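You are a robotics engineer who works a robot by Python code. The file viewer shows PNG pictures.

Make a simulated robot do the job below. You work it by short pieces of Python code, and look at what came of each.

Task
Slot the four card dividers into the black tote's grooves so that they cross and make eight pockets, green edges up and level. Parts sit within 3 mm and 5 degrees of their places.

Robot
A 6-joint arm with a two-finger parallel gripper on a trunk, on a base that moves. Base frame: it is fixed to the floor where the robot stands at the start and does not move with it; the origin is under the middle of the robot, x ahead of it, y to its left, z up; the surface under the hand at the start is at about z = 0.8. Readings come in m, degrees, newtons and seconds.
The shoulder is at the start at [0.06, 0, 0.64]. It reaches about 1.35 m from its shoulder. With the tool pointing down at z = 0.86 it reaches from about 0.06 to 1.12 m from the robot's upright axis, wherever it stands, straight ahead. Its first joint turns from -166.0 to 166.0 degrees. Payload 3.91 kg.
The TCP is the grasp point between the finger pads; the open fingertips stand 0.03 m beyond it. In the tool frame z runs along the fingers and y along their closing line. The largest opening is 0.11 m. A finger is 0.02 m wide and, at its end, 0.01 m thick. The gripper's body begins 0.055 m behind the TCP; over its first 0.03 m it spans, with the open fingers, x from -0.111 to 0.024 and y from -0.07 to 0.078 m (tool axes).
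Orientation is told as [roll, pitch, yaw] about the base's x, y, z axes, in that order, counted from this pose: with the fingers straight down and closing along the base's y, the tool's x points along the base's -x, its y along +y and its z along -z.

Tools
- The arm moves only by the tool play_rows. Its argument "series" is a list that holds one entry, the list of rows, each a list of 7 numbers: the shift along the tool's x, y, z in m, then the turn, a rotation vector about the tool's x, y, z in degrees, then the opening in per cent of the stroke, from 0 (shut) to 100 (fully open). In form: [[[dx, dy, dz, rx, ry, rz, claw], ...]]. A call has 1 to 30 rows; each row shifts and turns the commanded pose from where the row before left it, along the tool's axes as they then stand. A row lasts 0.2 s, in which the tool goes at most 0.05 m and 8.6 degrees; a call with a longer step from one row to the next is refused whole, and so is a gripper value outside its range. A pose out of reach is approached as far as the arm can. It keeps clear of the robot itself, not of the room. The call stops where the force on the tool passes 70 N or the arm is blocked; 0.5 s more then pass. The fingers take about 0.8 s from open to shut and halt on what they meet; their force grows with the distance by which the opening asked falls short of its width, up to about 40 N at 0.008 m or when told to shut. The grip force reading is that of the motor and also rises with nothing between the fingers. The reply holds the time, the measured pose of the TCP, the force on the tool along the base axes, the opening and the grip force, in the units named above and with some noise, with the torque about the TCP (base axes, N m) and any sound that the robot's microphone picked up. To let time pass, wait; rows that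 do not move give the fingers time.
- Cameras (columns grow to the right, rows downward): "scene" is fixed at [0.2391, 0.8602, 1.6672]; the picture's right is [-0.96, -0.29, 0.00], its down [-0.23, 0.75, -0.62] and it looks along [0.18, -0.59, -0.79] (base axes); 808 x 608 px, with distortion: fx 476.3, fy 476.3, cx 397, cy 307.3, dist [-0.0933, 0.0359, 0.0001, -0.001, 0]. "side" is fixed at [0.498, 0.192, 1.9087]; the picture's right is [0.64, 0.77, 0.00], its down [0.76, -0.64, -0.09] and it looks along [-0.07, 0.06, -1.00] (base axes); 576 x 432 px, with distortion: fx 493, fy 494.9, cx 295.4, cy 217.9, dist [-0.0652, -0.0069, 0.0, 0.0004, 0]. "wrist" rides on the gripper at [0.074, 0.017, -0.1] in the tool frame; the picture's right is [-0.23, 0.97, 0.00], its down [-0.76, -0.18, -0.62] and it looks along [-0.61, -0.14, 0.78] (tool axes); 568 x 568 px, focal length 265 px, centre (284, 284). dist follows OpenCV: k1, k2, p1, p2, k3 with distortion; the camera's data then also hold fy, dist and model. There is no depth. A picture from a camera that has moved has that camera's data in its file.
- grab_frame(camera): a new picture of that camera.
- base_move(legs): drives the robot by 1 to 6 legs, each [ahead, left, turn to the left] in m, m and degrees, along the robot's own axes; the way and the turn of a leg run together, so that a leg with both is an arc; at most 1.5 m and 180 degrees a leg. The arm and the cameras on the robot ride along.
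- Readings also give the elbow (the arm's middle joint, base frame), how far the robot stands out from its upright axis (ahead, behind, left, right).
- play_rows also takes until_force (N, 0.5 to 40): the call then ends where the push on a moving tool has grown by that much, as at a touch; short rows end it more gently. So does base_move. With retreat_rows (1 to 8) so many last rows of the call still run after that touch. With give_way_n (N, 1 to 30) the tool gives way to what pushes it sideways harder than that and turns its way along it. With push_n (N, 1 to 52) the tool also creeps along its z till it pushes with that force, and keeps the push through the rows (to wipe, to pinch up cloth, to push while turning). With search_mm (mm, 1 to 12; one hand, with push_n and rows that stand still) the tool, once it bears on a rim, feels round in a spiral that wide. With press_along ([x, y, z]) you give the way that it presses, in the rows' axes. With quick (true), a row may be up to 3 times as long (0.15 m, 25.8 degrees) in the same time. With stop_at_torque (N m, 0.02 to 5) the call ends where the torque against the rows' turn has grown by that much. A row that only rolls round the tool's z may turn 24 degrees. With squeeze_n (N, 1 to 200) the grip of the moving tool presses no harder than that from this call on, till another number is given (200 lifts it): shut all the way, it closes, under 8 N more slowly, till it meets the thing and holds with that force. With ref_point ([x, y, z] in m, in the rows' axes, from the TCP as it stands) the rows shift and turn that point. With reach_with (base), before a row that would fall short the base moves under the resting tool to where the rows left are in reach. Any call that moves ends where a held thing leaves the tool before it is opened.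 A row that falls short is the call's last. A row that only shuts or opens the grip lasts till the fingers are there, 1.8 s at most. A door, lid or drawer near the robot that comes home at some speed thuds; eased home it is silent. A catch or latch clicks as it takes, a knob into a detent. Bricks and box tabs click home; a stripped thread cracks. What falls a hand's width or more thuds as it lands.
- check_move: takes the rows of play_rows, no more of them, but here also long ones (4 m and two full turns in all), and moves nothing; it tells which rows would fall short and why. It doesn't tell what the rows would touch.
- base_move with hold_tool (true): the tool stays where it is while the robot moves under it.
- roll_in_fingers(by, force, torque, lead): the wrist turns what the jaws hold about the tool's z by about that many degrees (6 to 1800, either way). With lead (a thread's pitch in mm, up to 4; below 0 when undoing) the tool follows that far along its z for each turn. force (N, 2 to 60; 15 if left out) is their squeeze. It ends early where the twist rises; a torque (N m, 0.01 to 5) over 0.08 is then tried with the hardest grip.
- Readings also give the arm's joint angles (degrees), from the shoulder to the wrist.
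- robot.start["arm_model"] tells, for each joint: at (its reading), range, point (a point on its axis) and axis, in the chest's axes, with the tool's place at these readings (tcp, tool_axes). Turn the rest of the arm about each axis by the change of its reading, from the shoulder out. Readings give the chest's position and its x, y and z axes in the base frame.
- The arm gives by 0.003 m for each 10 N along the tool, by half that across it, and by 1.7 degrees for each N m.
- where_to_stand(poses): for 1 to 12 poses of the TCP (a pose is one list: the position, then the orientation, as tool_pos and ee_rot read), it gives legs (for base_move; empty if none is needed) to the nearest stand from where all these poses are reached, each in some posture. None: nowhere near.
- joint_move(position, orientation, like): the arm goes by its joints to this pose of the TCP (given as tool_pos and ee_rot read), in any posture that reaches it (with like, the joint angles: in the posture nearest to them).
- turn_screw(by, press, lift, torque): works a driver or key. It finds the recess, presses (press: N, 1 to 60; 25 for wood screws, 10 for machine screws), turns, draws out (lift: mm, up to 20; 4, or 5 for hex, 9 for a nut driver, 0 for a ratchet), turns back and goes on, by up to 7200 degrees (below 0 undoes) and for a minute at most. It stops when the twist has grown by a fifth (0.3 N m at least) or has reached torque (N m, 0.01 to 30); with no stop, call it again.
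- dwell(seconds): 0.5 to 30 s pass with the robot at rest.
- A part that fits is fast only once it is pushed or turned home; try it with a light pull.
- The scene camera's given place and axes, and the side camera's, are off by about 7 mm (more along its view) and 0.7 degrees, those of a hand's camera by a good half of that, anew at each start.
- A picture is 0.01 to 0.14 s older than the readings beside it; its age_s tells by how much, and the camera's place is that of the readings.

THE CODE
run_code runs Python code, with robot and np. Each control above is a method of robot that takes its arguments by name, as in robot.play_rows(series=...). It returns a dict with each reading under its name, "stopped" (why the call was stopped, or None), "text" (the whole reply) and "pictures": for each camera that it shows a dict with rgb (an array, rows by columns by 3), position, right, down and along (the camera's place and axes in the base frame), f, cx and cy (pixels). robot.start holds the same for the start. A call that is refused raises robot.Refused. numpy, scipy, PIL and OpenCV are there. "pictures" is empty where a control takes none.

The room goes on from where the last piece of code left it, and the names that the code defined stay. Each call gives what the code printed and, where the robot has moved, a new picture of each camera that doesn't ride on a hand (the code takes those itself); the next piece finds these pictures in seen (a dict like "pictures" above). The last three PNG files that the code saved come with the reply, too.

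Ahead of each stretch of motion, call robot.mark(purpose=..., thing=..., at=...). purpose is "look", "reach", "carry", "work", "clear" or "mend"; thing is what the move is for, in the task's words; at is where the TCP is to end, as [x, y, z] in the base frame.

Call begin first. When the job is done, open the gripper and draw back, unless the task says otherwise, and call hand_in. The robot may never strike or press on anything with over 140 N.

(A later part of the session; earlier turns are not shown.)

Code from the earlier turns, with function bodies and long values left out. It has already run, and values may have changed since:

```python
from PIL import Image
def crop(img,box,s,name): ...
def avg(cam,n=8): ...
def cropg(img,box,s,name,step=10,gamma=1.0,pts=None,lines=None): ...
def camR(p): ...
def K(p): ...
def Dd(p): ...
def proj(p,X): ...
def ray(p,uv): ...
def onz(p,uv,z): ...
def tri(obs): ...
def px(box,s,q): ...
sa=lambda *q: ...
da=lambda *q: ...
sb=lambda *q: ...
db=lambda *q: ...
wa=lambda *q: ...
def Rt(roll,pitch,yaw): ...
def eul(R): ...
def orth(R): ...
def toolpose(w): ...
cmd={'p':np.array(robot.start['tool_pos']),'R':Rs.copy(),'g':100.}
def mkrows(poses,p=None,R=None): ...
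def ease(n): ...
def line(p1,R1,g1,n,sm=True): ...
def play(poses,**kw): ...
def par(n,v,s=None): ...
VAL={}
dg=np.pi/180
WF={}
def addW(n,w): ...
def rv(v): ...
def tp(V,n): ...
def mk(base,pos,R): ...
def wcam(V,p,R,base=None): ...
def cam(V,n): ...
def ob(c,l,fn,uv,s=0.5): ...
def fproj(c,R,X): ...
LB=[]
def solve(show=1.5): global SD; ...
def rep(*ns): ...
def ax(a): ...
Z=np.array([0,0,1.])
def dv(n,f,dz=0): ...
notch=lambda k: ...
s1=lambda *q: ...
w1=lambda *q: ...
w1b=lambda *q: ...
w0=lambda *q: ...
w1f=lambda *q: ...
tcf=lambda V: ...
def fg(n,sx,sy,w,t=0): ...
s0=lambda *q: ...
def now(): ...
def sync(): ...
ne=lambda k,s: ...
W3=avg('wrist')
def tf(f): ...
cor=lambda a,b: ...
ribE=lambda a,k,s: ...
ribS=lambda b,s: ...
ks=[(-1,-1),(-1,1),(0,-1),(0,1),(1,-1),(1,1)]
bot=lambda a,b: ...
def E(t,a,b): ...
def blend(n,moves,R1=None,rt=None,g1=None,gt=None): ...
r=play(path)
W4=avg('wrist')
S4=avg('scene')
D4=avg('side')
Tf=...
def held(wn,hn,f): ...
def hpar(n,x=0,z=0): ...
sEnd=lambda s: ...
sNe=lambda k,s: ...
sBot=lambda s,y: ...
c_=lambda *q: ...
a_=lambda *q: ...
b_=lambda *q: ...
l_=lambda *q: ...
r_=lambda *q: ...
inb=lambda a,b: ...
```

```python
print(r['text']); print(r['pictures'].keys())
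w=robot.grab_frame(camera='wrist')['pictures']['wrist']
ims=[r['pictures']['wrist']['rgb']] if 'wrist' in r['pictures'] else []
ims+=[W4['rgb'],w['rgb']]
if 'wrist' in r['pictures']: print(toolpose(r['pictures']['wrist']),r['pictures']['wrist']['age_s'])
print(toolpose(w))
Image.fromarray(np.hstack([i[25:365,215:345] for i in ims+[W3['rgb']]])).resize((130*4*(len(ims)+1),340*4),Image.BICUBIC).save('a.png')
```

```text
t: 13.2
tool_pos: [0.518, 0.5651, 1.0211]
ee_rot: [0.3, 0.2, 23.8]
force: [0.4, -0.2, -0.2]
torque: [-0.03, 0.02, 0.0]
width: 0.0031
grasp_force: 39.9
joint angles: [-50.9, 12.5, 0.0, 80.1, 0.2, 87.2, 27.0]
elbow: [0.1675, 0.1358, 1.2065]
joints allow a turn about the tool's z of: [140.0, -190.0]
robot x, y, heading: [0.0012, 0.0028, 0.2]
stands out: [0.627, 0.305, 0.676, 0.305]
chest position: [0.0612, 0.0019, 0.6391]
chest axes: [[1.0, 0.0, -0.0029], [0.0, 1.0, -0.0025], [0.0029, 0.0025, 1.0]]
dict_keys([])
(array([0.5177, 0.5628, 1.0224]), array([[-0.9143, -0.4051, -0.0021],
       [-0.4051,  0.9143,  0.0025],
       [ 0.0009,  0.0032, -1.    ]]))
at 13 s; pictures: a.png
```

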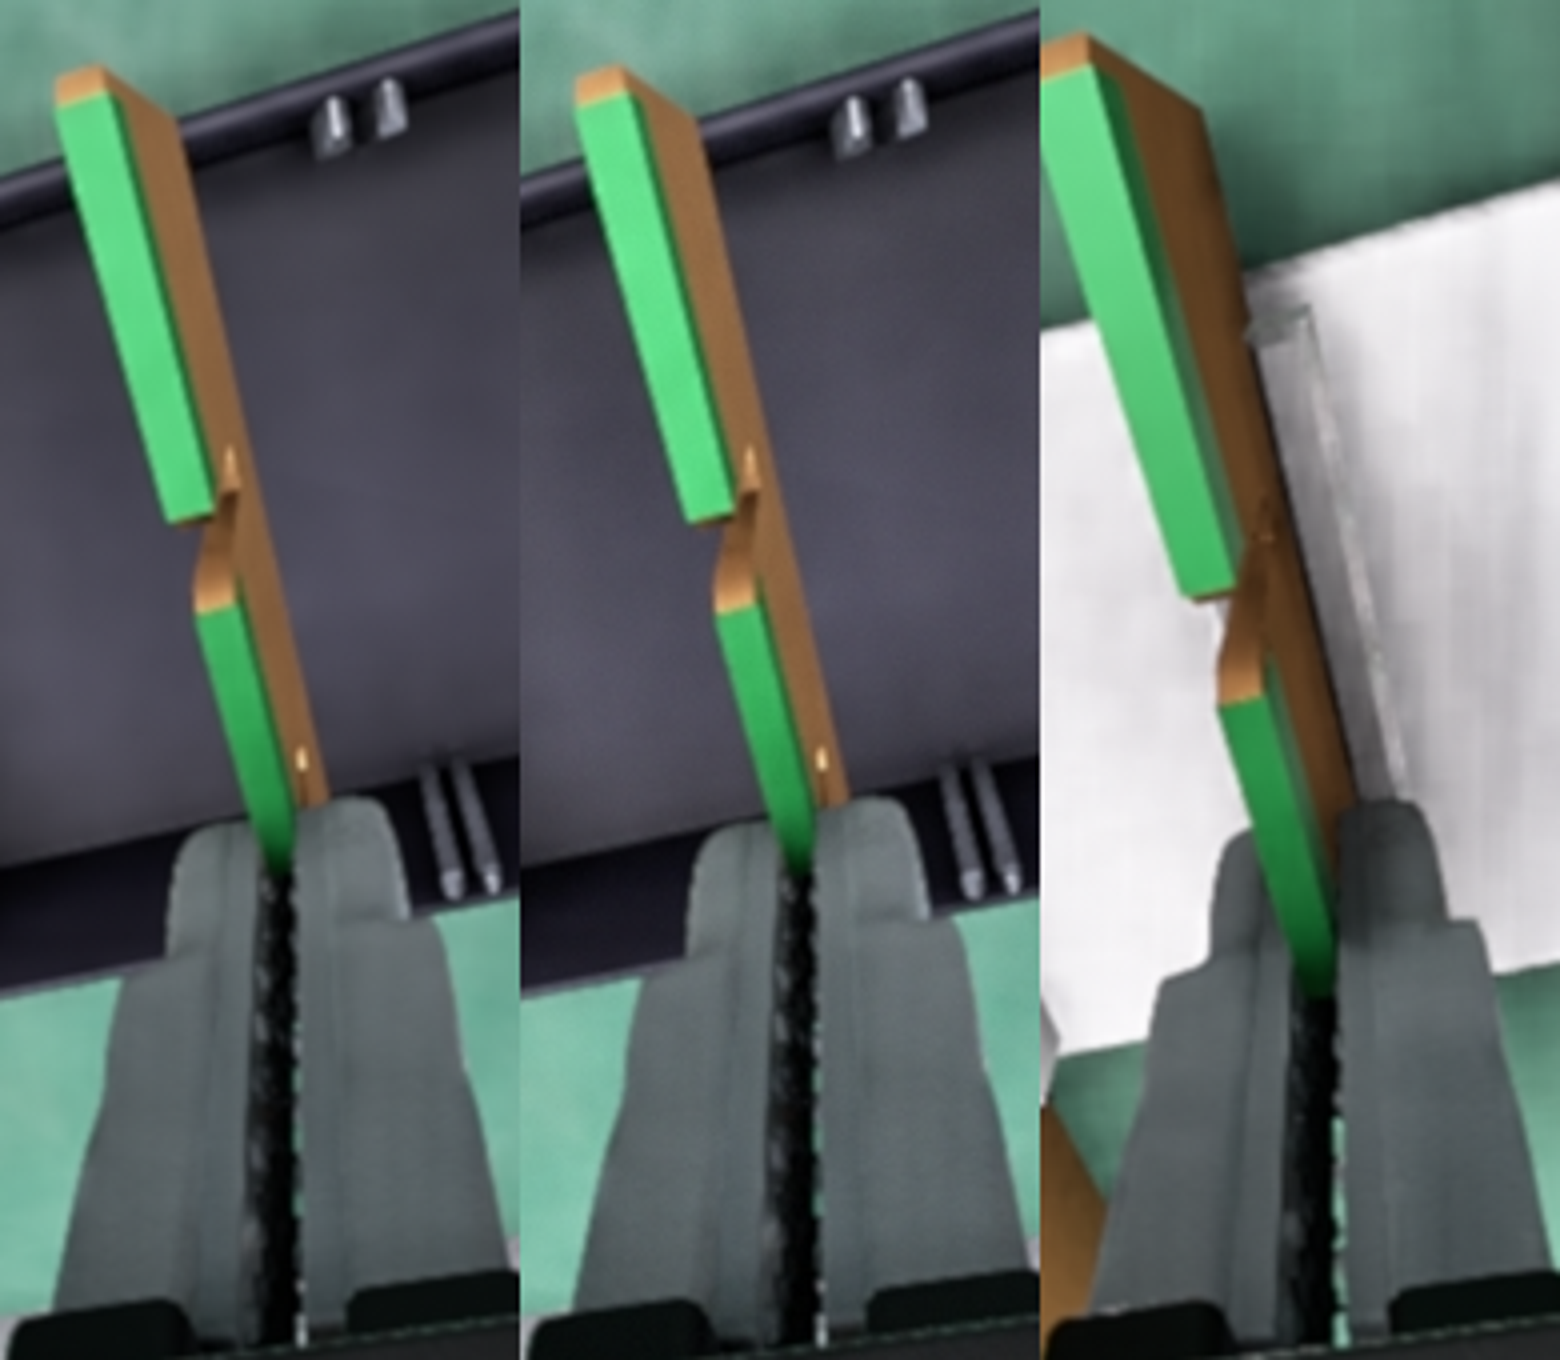

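```python
def place_pose(hn,center,yaw,zbot):
    h=VAL[hn]; Rc=Rt(0,0,yaw); R=Rc@rv([0,h[4],h[5]]).T
    b=h[:3]+rv(h[3:])@np.array([0,0,VAL['H'][0]])
    return np.array([center[0],center[1],zbot])-R@b,R
T=VAL['T']; uT,vT=ax(T[2])
cmd['p'],cmd['R']=tp(VAL,'W4')
p1,R1=place_pose('h4',T,T[2]/dg-90,VAL['zrim'][0]+0.007)
r=play(line(p1,R1,0,4))
W5=avg('wrist');S5=avg('scene');D5=avg('side');addW('W5',W5);sync()
par('eW5',np.zeros(6),[.0008]*3+[.08*dg]*3)
Hf=lambda wn,hn:[held(wn,hn,f) for f in (sEnd(1),sEnd(-1),sNe(1,1),sNe(1,-1),sBot(1,1),sBot(-1,1),sBot(1,-1),sBot(-1,-1))]
X_=[f(VAL) for f in Tf+Hf('W5','h4')]
cropg(W5['rgb'],(0,0,568,400),3,'a.png',step=20,pts=proj(cam(VAL,'W5'),X_),gamma=.7)
cropg(S5['rgb'],(225,360,365,480),8,'b.png',gamma=.7,pts=proj(cam(VAL,'scene'),X_))
cropg(W5['rgb'],(215,25,355,285),6,'c.png',gamma=.7)
```

```text
stopped None pos [0.5084, 0.5922, 0.9921] rot [0.2, -0.2, 24.4] F [-0.1, 0.5, -0.8] T [0.02, -0.01, 0.0] w 0.0031 gf 39.6 cmd [0.5079 0.5911 0.9928] [-0.0002 -0.1312 24.2209]
now [0.5089 0.5914 0.9933] [ 0.119  -0.4596 24.3016]
at 14 s; pictures: scene, side, a.png, b.png, c.png
```

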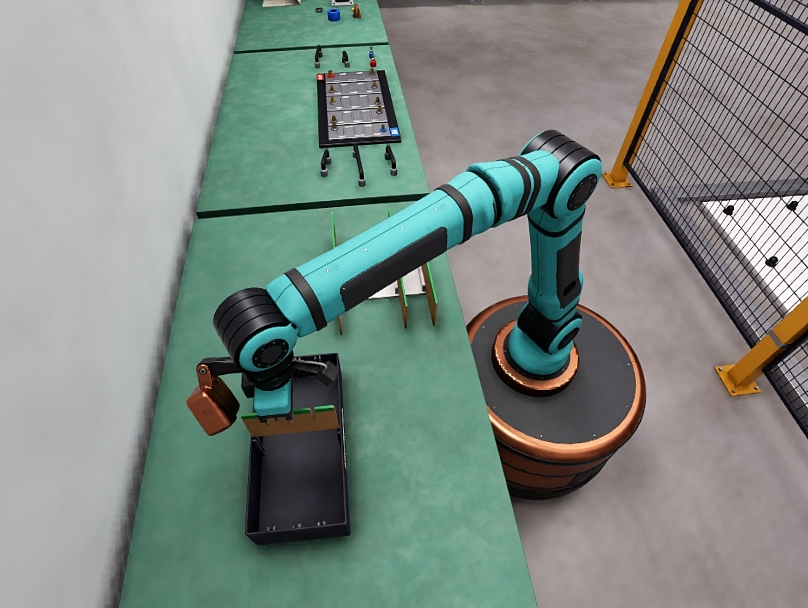

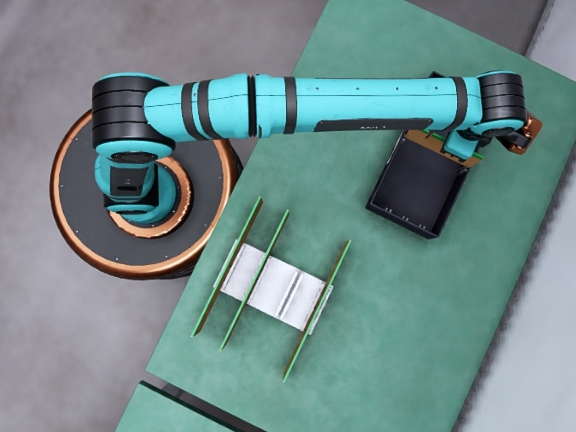

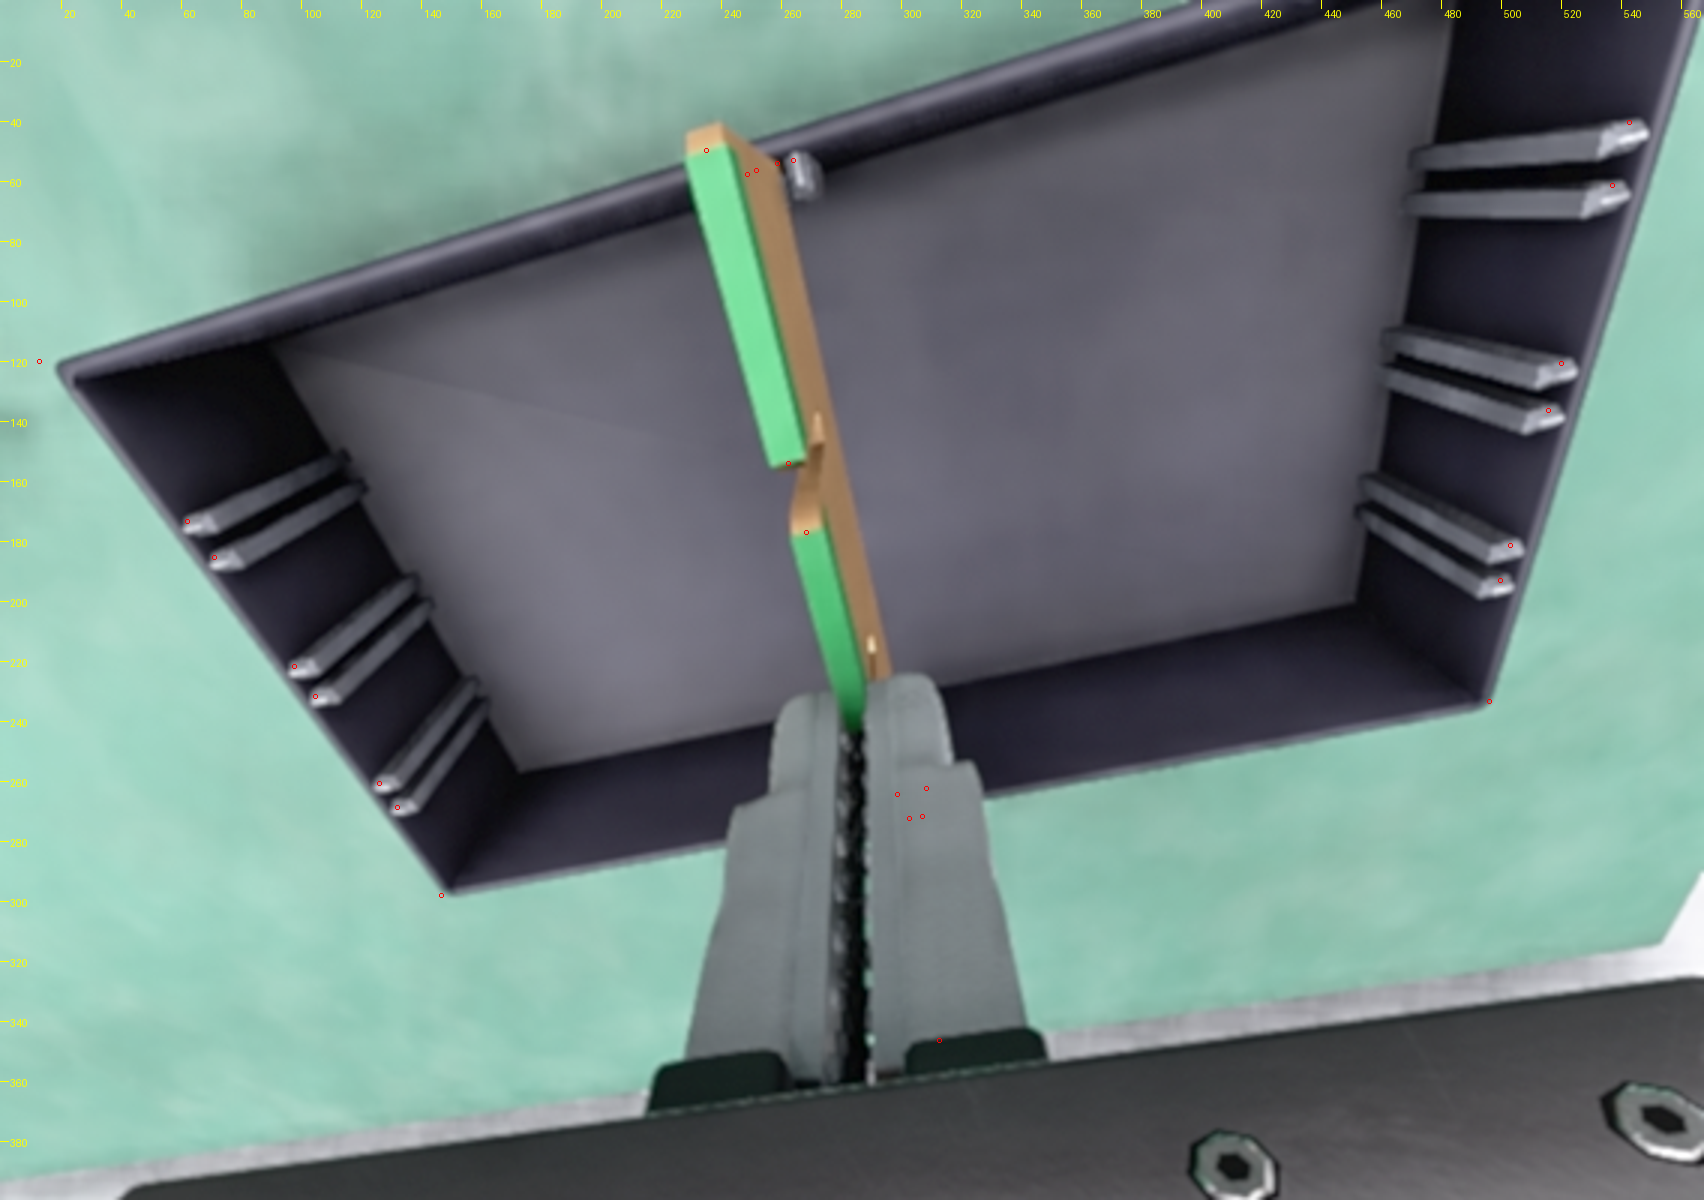

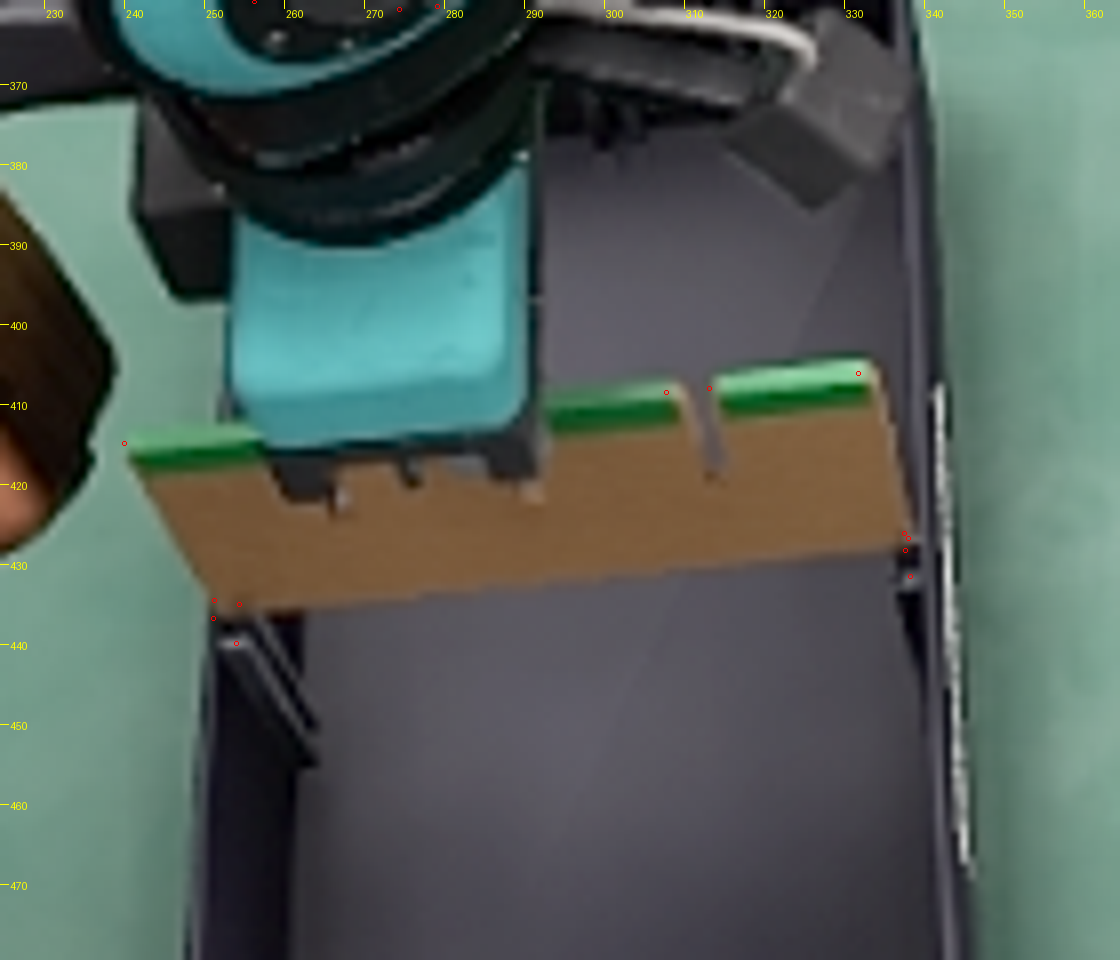

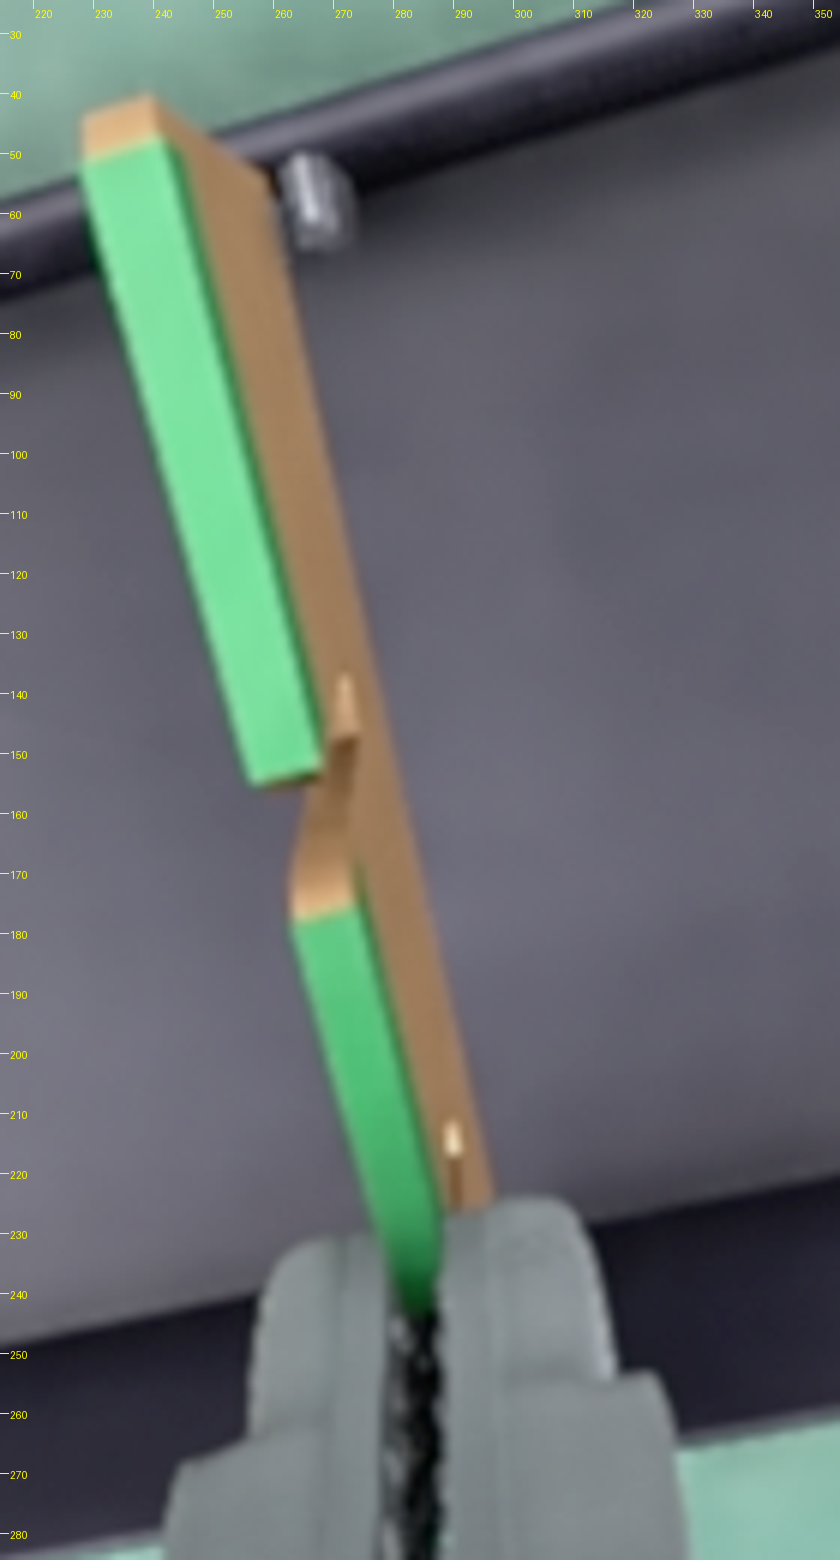

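```python
cropg(W5['rgb'],(10,110,190,310),6,'a.png',gamma=.7)
cropg(W5['rgb'],(440,25,568,245),6,'b.png',gamma=.7)
cropg(S5['rgb'],(225,390,365,470),8,'c.png',gamma=.7)
```

```text
at 14 s; pictures: a.png, b.png, c.png
```

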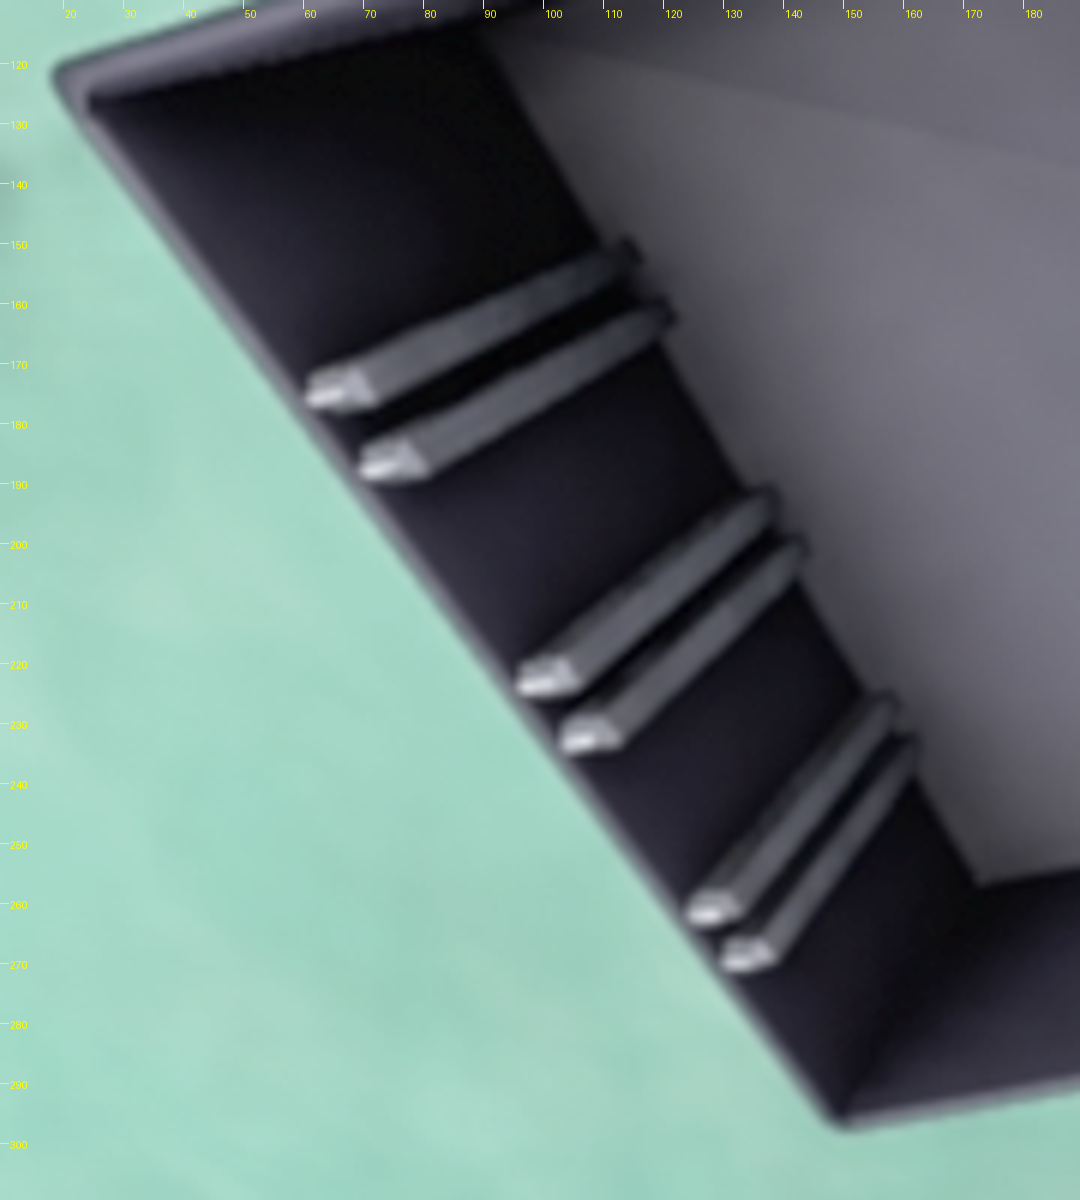

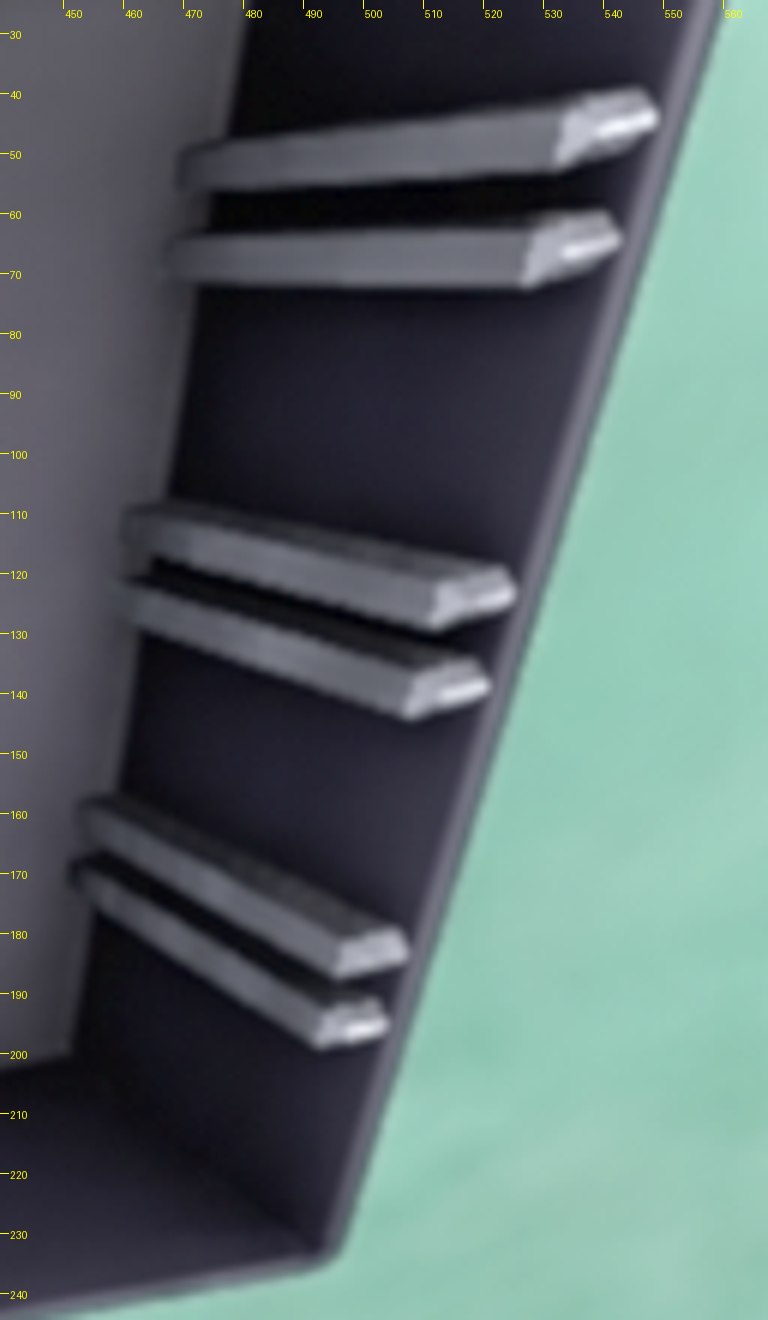

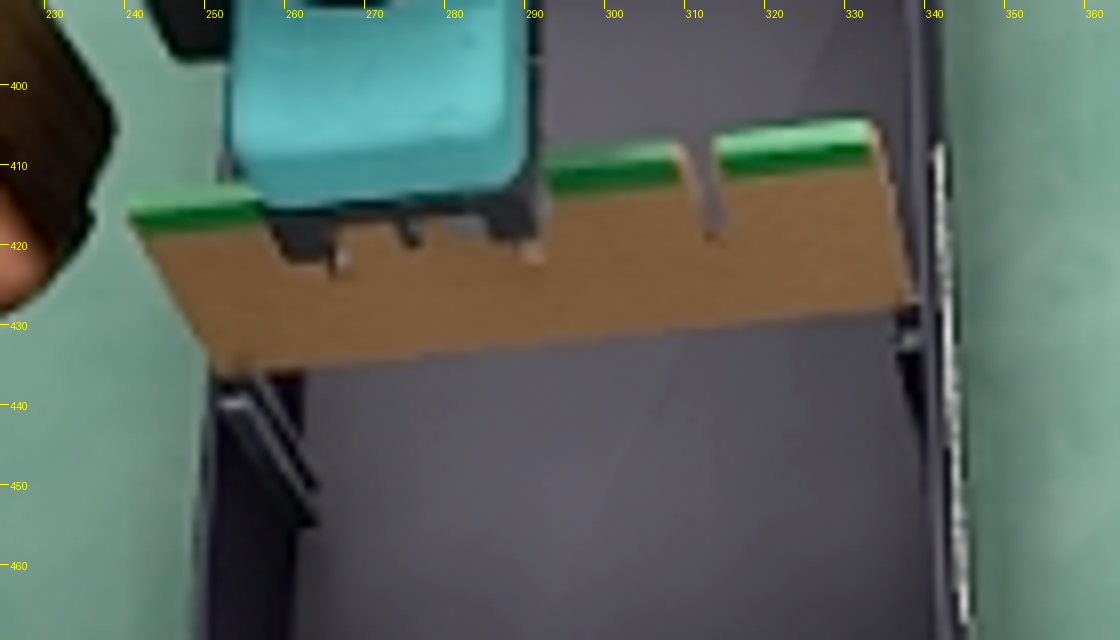

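```python
l_=lambda *q:px((10,110),6,q); r_=lambda *q:px((440,25),6,q); a_=lambda *q:px((225,390),8,q)
for (k,s),a,b in zip(ks,[(742,958),(707,912),(583,738),(541,681),(384,466),(331,394)],[(358,1028),(377,953),(456,690),(481,597),(583,247),(618,124)]):
    ob('W5','ribN',ribE(-1,k,s),l_(*a),.7);ob('W5','ribF',ribE(1,k,s),r_(*b),.8)
ob('W5','ribS',ribS(1,1),c_(308,187),.6)
ob('W5','T2',cor(-1,1),l_(46,70),1);ob('W5','T1',cor(-1,-1),l_(836,1134),.7);ob('W5','T4',cor(1,-1),r_(339,1266),.7)
ob('W5','i1',inb(-1,-1),l_(978,886),.7);ob('W5','i4',inb(1,-1),r_(71,1055),.7)
for f,uv in [(sEnd(1),a_(868,127)),(sEnd(-1),a_(129,197)),(sNe(1,1),a_(716,143)),(sNe(1,-1),a_(677,147)),(sBot(1,1),a_(914,305)),(sBot(-1,1),a_(217,377))]: ob('scene','card5',held('W5','h4',f),uv,.5)
# outer rim line of near wall in wrist views
for wn,qs in (('W5',[(300,105),(500,42)]),('W4',[(400,139),(700,44)])):
    for q in qs: LB.append((wn,'rim',cor(-.1,1),cor(.1,1),c_(*q),.7))
for n in WF: par('e'+n,np.zeros(6),[.0012]*3+[.12*dg]*3)
solve(); rep('he','T','zrim','TL','TW','rib','wall','floor','ztab','ztop','H','pitch','Ls','Ll','ch','h4',*['e'+n for n in WF]); print(VAL['T'][2]/dg)
def intote(X):
    u,v=ax(VAL['T'][2]); d=X-np.array([VAL['T'][0],VAL['T'][1],VAL['zrim'][0]]); return np.array([d@u,d@v,d[2]])*1000
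for f in (sBot(1,0),sBot(-1,0),sEnd(1),sEnd(-1)): print(intote(held('W5','h4',f)(VAL)))
p,R=tp(VAL,'W5');print(p,eul(R))
```

```text
res scene L1b [-0.13 -0.79]
  res side Sa [-0.28  0.83]
  res W4 card0 [ 1.58 -0.12]
  res side card [-0.05  0.98]
  res W4 T2 [-1.51 -0.49]
cost 47.78898017501682 n 333
he [-0.001  -0.0025  0.0143  0.0048  0.0089  0.0002] +- [0.0003 0.0007 0.0012 0.0023 0.0021 0.0019]
T [0.5083 0.5902 1.9898] +- [0.001  0.0009 0.0021]
zrim [0.8779] +- [0.0017]
TL [0.3295] +- [0.001]
TW [0.1621] +- [0.0006]
rib [0.0046 0.0057 0.0008] +- [0.0001 0.0002 0.0005]
wall [0.0027] +- [0.0007]
floor [0.0032] +- [0.001]
ztab [0.8021] +- [0.0022]
ztop [0.8941] +- [0.0016]
H [0.0849] +- [0.0009]
pitch [0.0399] +- [0.0001]
Ls [0.1499] +- [0.0005]
Ll [0.3197] +- [0.001]
ch [0.0019] +- [0.0003]
h4 [ 0.0009 -0.0001  0.0222  0.0103  0.0008  0.0027] +- [0.0006 0.0003 0.0014 0.0041 0.0039 0.0036]
eW0 [-0.0001 -0.0003  0.0017  0.0006 -0.0004 -0.0008] +- [0.0009 0.001  0.0011 0.002  0.0019 0.0019]
eW1 [-0.0001  0.0004 -0.0006  0.0003  0.0003 -0.0001] +- [0.0007 0.0007 0.0008 0.002  0.002  0.0018]
eW2 [-0.0002  0.0007 -0.0001  0.      0.     -0.0003] +- [0.0007 0.0007 0.0008 0.002  0.0021 0.0019]
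eW3 [-0.  0. -0. -0.  0. -0.] +- [0.0012 0.0012 0.0012 0.0021 0.0021 0.0021]
eW4 [ 0.001  -0.0001 -0.0009 -0.0005 -0.0011  0.0001] +- [0.0008 0.0008 0.0008 0.0017 0.0018 0.0014]
eW5 [-0.0005 -0.0008  0.     -0.0008  0.0001  0.0013] +- [0.0009 0.0009 0.0008 0.0017 0.0018 0.0015]
114.00453427250508
[-0.7491 76.793   7.7926]
[ -0.1683 -76.9852   8.843 ]
[ 0.0106 75.4544 92.6586]
[  0.5768 -74.4817  93.6827]
[0.5084 0.5906 0.9933] [ 0.0816 -0.436  24.3779]
at 14 s; pictures: none, as the robot has not moved
```

```python
def place_pose(hn,center,yaw,zbot,k=0.6):
    h=VAL[hn]; Rc=Rt(0,0,yaw); R=Rc@rv([k*h[3],h[4],h[5]]).T
    b=h[:3]+rv(h[3:])@np.array([0,0,VAL['H'][0]])
    return np.array([center[0],center[1],zbot])-R@b,R
T=VAL['T']; uT,vT=ax(T[2])
cmd['p'],cmd['R']=tp(VAL,'W5')
p1,R1=place_pose('h4',T,T[2]/dg-90,VAL['zrim'][0]+0.005)
zs=np.linspace(0,VAL['zrim'][0]+0.005-0.799,18)
r=play([(p1-Z*z,R1,0) for z in zs],until_force=8)
print(r['text'])
W6=avg('wrist');S6=avg('scene');D6=avg('side');addW('W6',W6);sync()
cropg(W6['rgb'],(0,0,568,400),3,'a.png',step=20,gamma=.7)
cropg(S6['rgb'],(225,380,365,500),8,'b.png',gamma=.7)
```

```text
stopped stopped in row 18: the force on the tool changed by as much as was asked; the commanded pose now lies on the row's line, as far along as the tool got pos [0.5089, 0.5934, 0.9121] rot [0.4, 0.2, 24.3] F [0.1, -2.2, -0.2] T [-0.05, -0.11, -0.07] w 0.0031 gf 39.3 cmd [0.509  0.5908 0.9061] [ 0.3553 -0.0458 24.1612]
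t: 18.8
tool_pos: [0.5089, 0.5934, 0.9121]
ee_rot: [0.4, 0.2, 24.3]
force: [0.1, -2.2, -0.2]
torque: [-0.05, -0.11, -0.07]
width: 0.0031
grasp_force: 39.3
joint angles: [-52.8, 14.9, 0.0, 88.4, 0.4, 76.5, 28.5]
elbow: [0.179, 0.1567, 1.1994]
joints allow a turn about the tool's z of: [140.0, -200.0]
robot x, y, heading: [0.0012, 0.0028, 0.2]
stands out: [0.618, 0.305, 0.705, 0.305]
chest position: [0.0612, 0.0019, 0.6391]
chest axes: [[1.0, 0.0, -0.003], [0.0, 1.0, -0.0024], [0.003, 0.0024, 1.0]]
stopped in row 18: the force on the tool changed by as much as was asked; the commanded pose now lies on the row's line, as far along as the tool got
now [0.5098 0.5917 0.912 ] [ 0.4258  0.0842 24.1029]
at 19 s; pictures: scene, side, a.png, b.png
```

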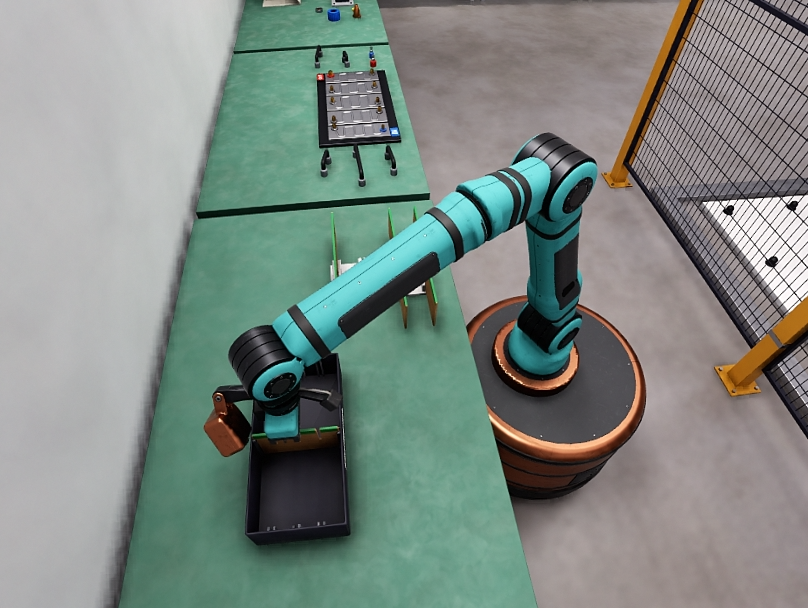

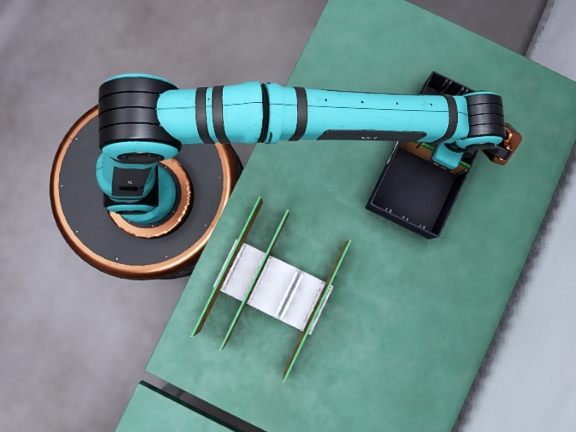

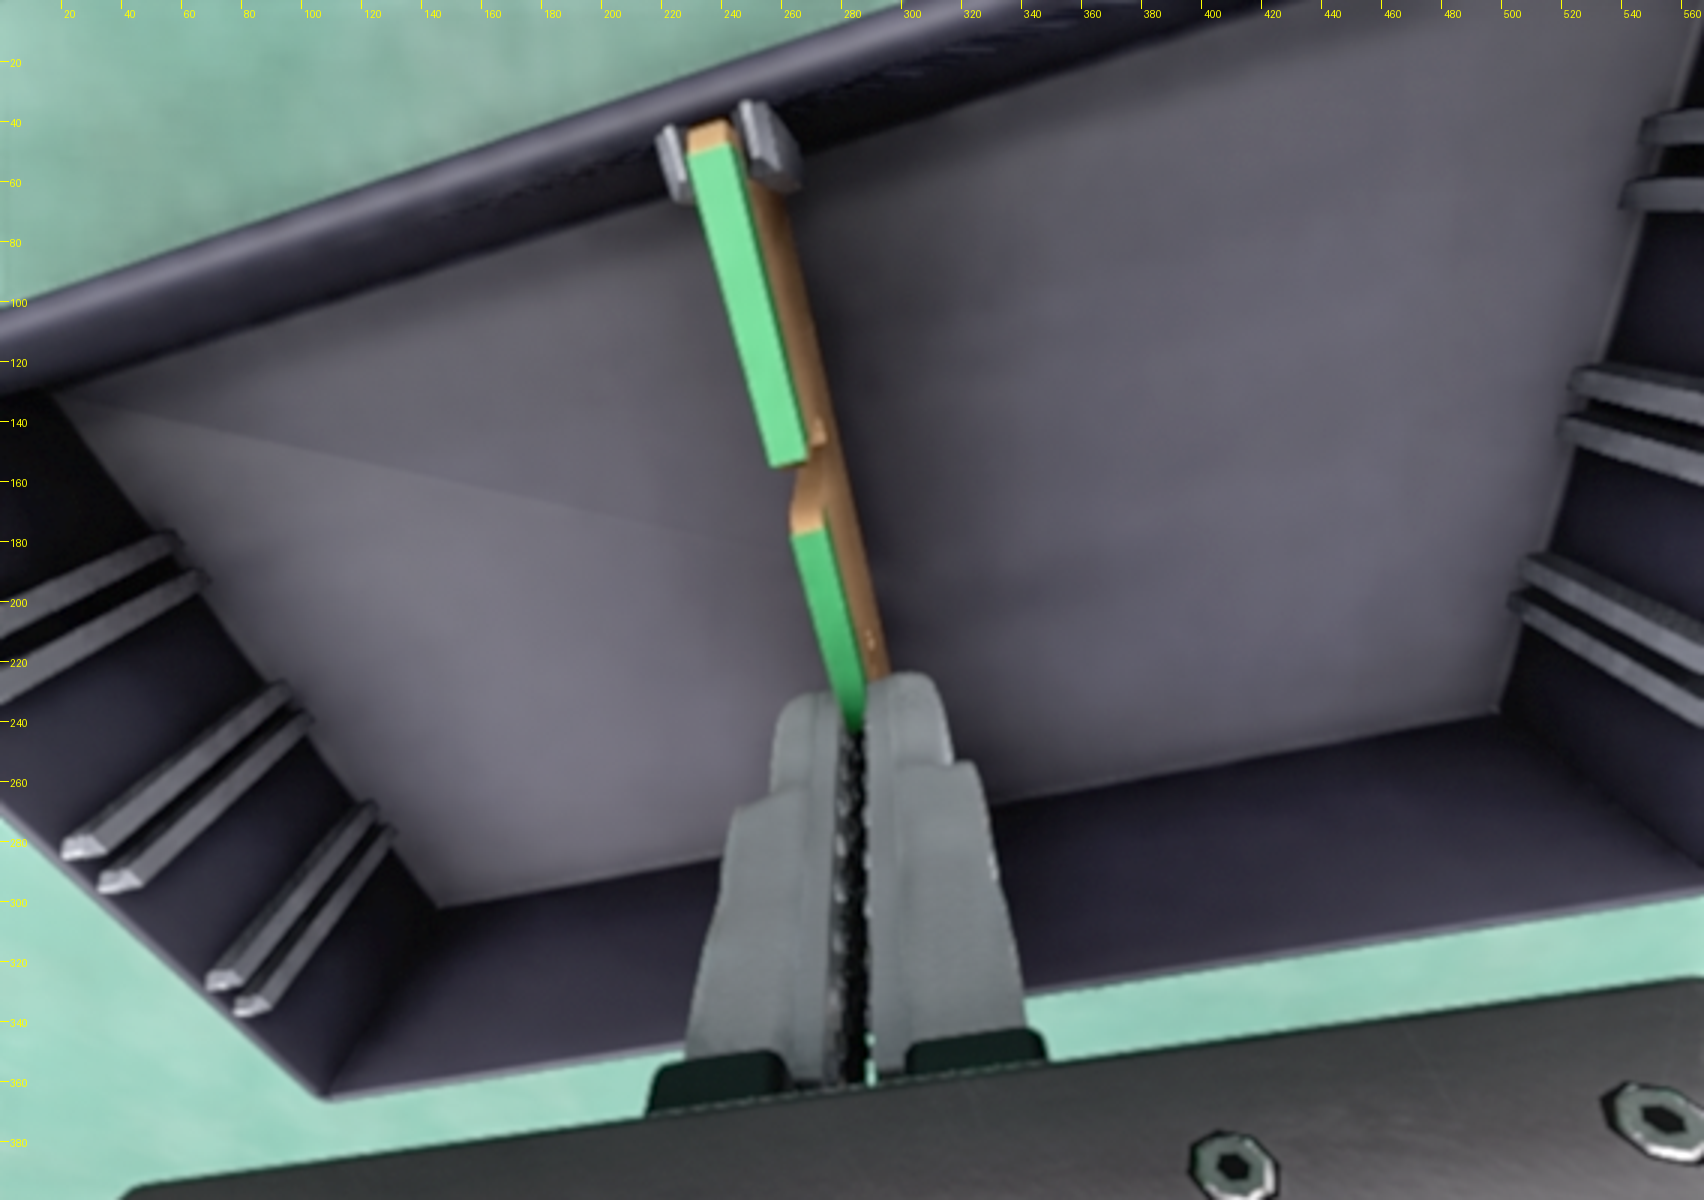

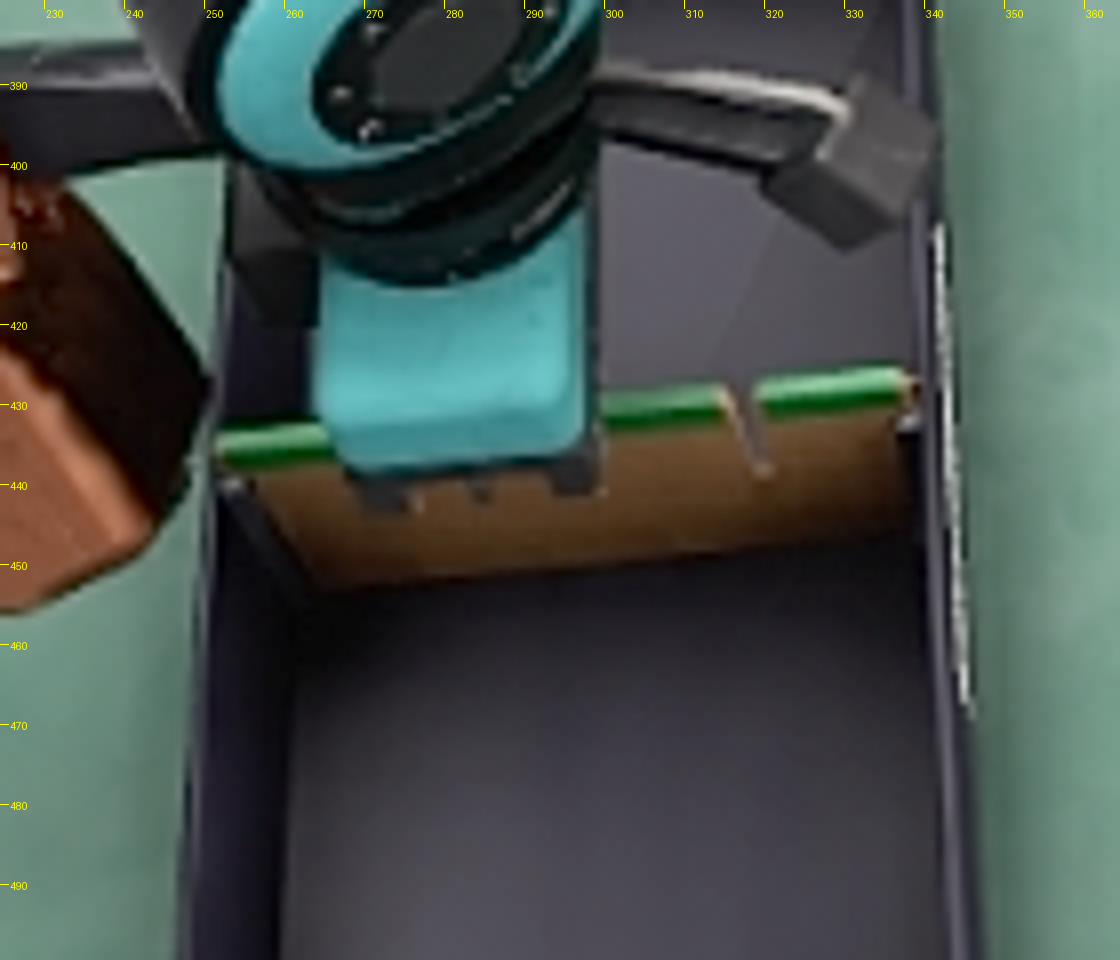

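```python
par('eW6',np.zeros(6),[.0012]*3+[.12*dg]*3)
def grip_pose(n,off=-0.025,z=0.886):
    L=VAL[n]; u,v=ax(L[2]); return np.array([L[0],L[1],z])+u*off,Rt(0,0,L[2]/dg-180)
sync()
robot.mark(purpose='clear',thing='short card divider',at=list(cmd['p']+Z*0.02))
r=play([(cmd['p'],cmd['R'],20)])
pg,Rg=grip_pose('L3'); d=pg-cmd['p']
robot.mark(purpose='reach',thing='first long card divider',at=list(pg))
path=blend(23,[([0,0,0.06],0,6),([d[0],d[1],0],2,20),([0,0,d[2]-0.06],16,23)],Rg,(2,20))
r=play(path)
def snap(n):
    w=avg('wrist'); addW(n,w); par('e'+n,np.zeros(6),[.0012]*3+[.12*dg]*3); SN[n]=avg('scene'); DN[n]=avg('side'); sync(); return w
SN={};DN={}
W7=snap('W7')
def dvp(n,s,y,dz):
    def fn(V):
        u,v=ax(V[n][2]); return np.array([V[n][0],V[n][1],V['ztop'][0]-dz])+u*s-v*y
    return fn
c=cam(VAL,'W7')
cropg(W7['rgb'],(0,0,568,400),3,'a.png',step=20,lines=[proj(c,[dvp(n,s,0,0)(VAL) for s in (0.06,-.1)]) for n in('L3','L2')],pts=proj(c,[dvp(n,0,0.002,.0425)(VAL) for n in('L3','L2','L1')]))
cropg(SN['W7']['rgb'],(235,340,365,555),6,'b.png',gamma=0.6,pts=proj(cam(VAL,'scene'),[f(VAL) for f in Tf]))
cropg(DN['W7']['rgb'],(355,60,510,250),6,'c.png',gamma=0.6,pts=proj(cam(VAL,'side'),[f(VAL) for f in Tf]))
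```

```text
now [0.5098 0.5917 0.912 ] [ 0.4258  0.0842 24.1029]
stopped None pos [0.5103, 0.5954, 0.9116] rot [0.3, 0.1, 24.2] F [-0.6, -0.7, -0.1] T [0.02, 0.03, -0.02] w 0.022 gf 0.1 cmd [0.5098 0.5917 0.912 ] [ 0.4258  0.0842 24.1029]
max step 0.03900426131398181 7.775820188220622
stopped None pos [0.6098, 0.1544, 0.886] rot [-0.1, 0.1, -65.6] F [0.0, -0.8, -0.6] T [-0.02, 0.03, -0.02] w 0.022 gf 0.1 cmd [0.61   0.1538 0.886 ] [ -0.      -0.     -65.4549]
now [0.6089 0.1532 0.8864] [ -0.2254   0.0688 -65.4982]
at 24 s; pictures: scene, side, a.png, b.png, c.png
```

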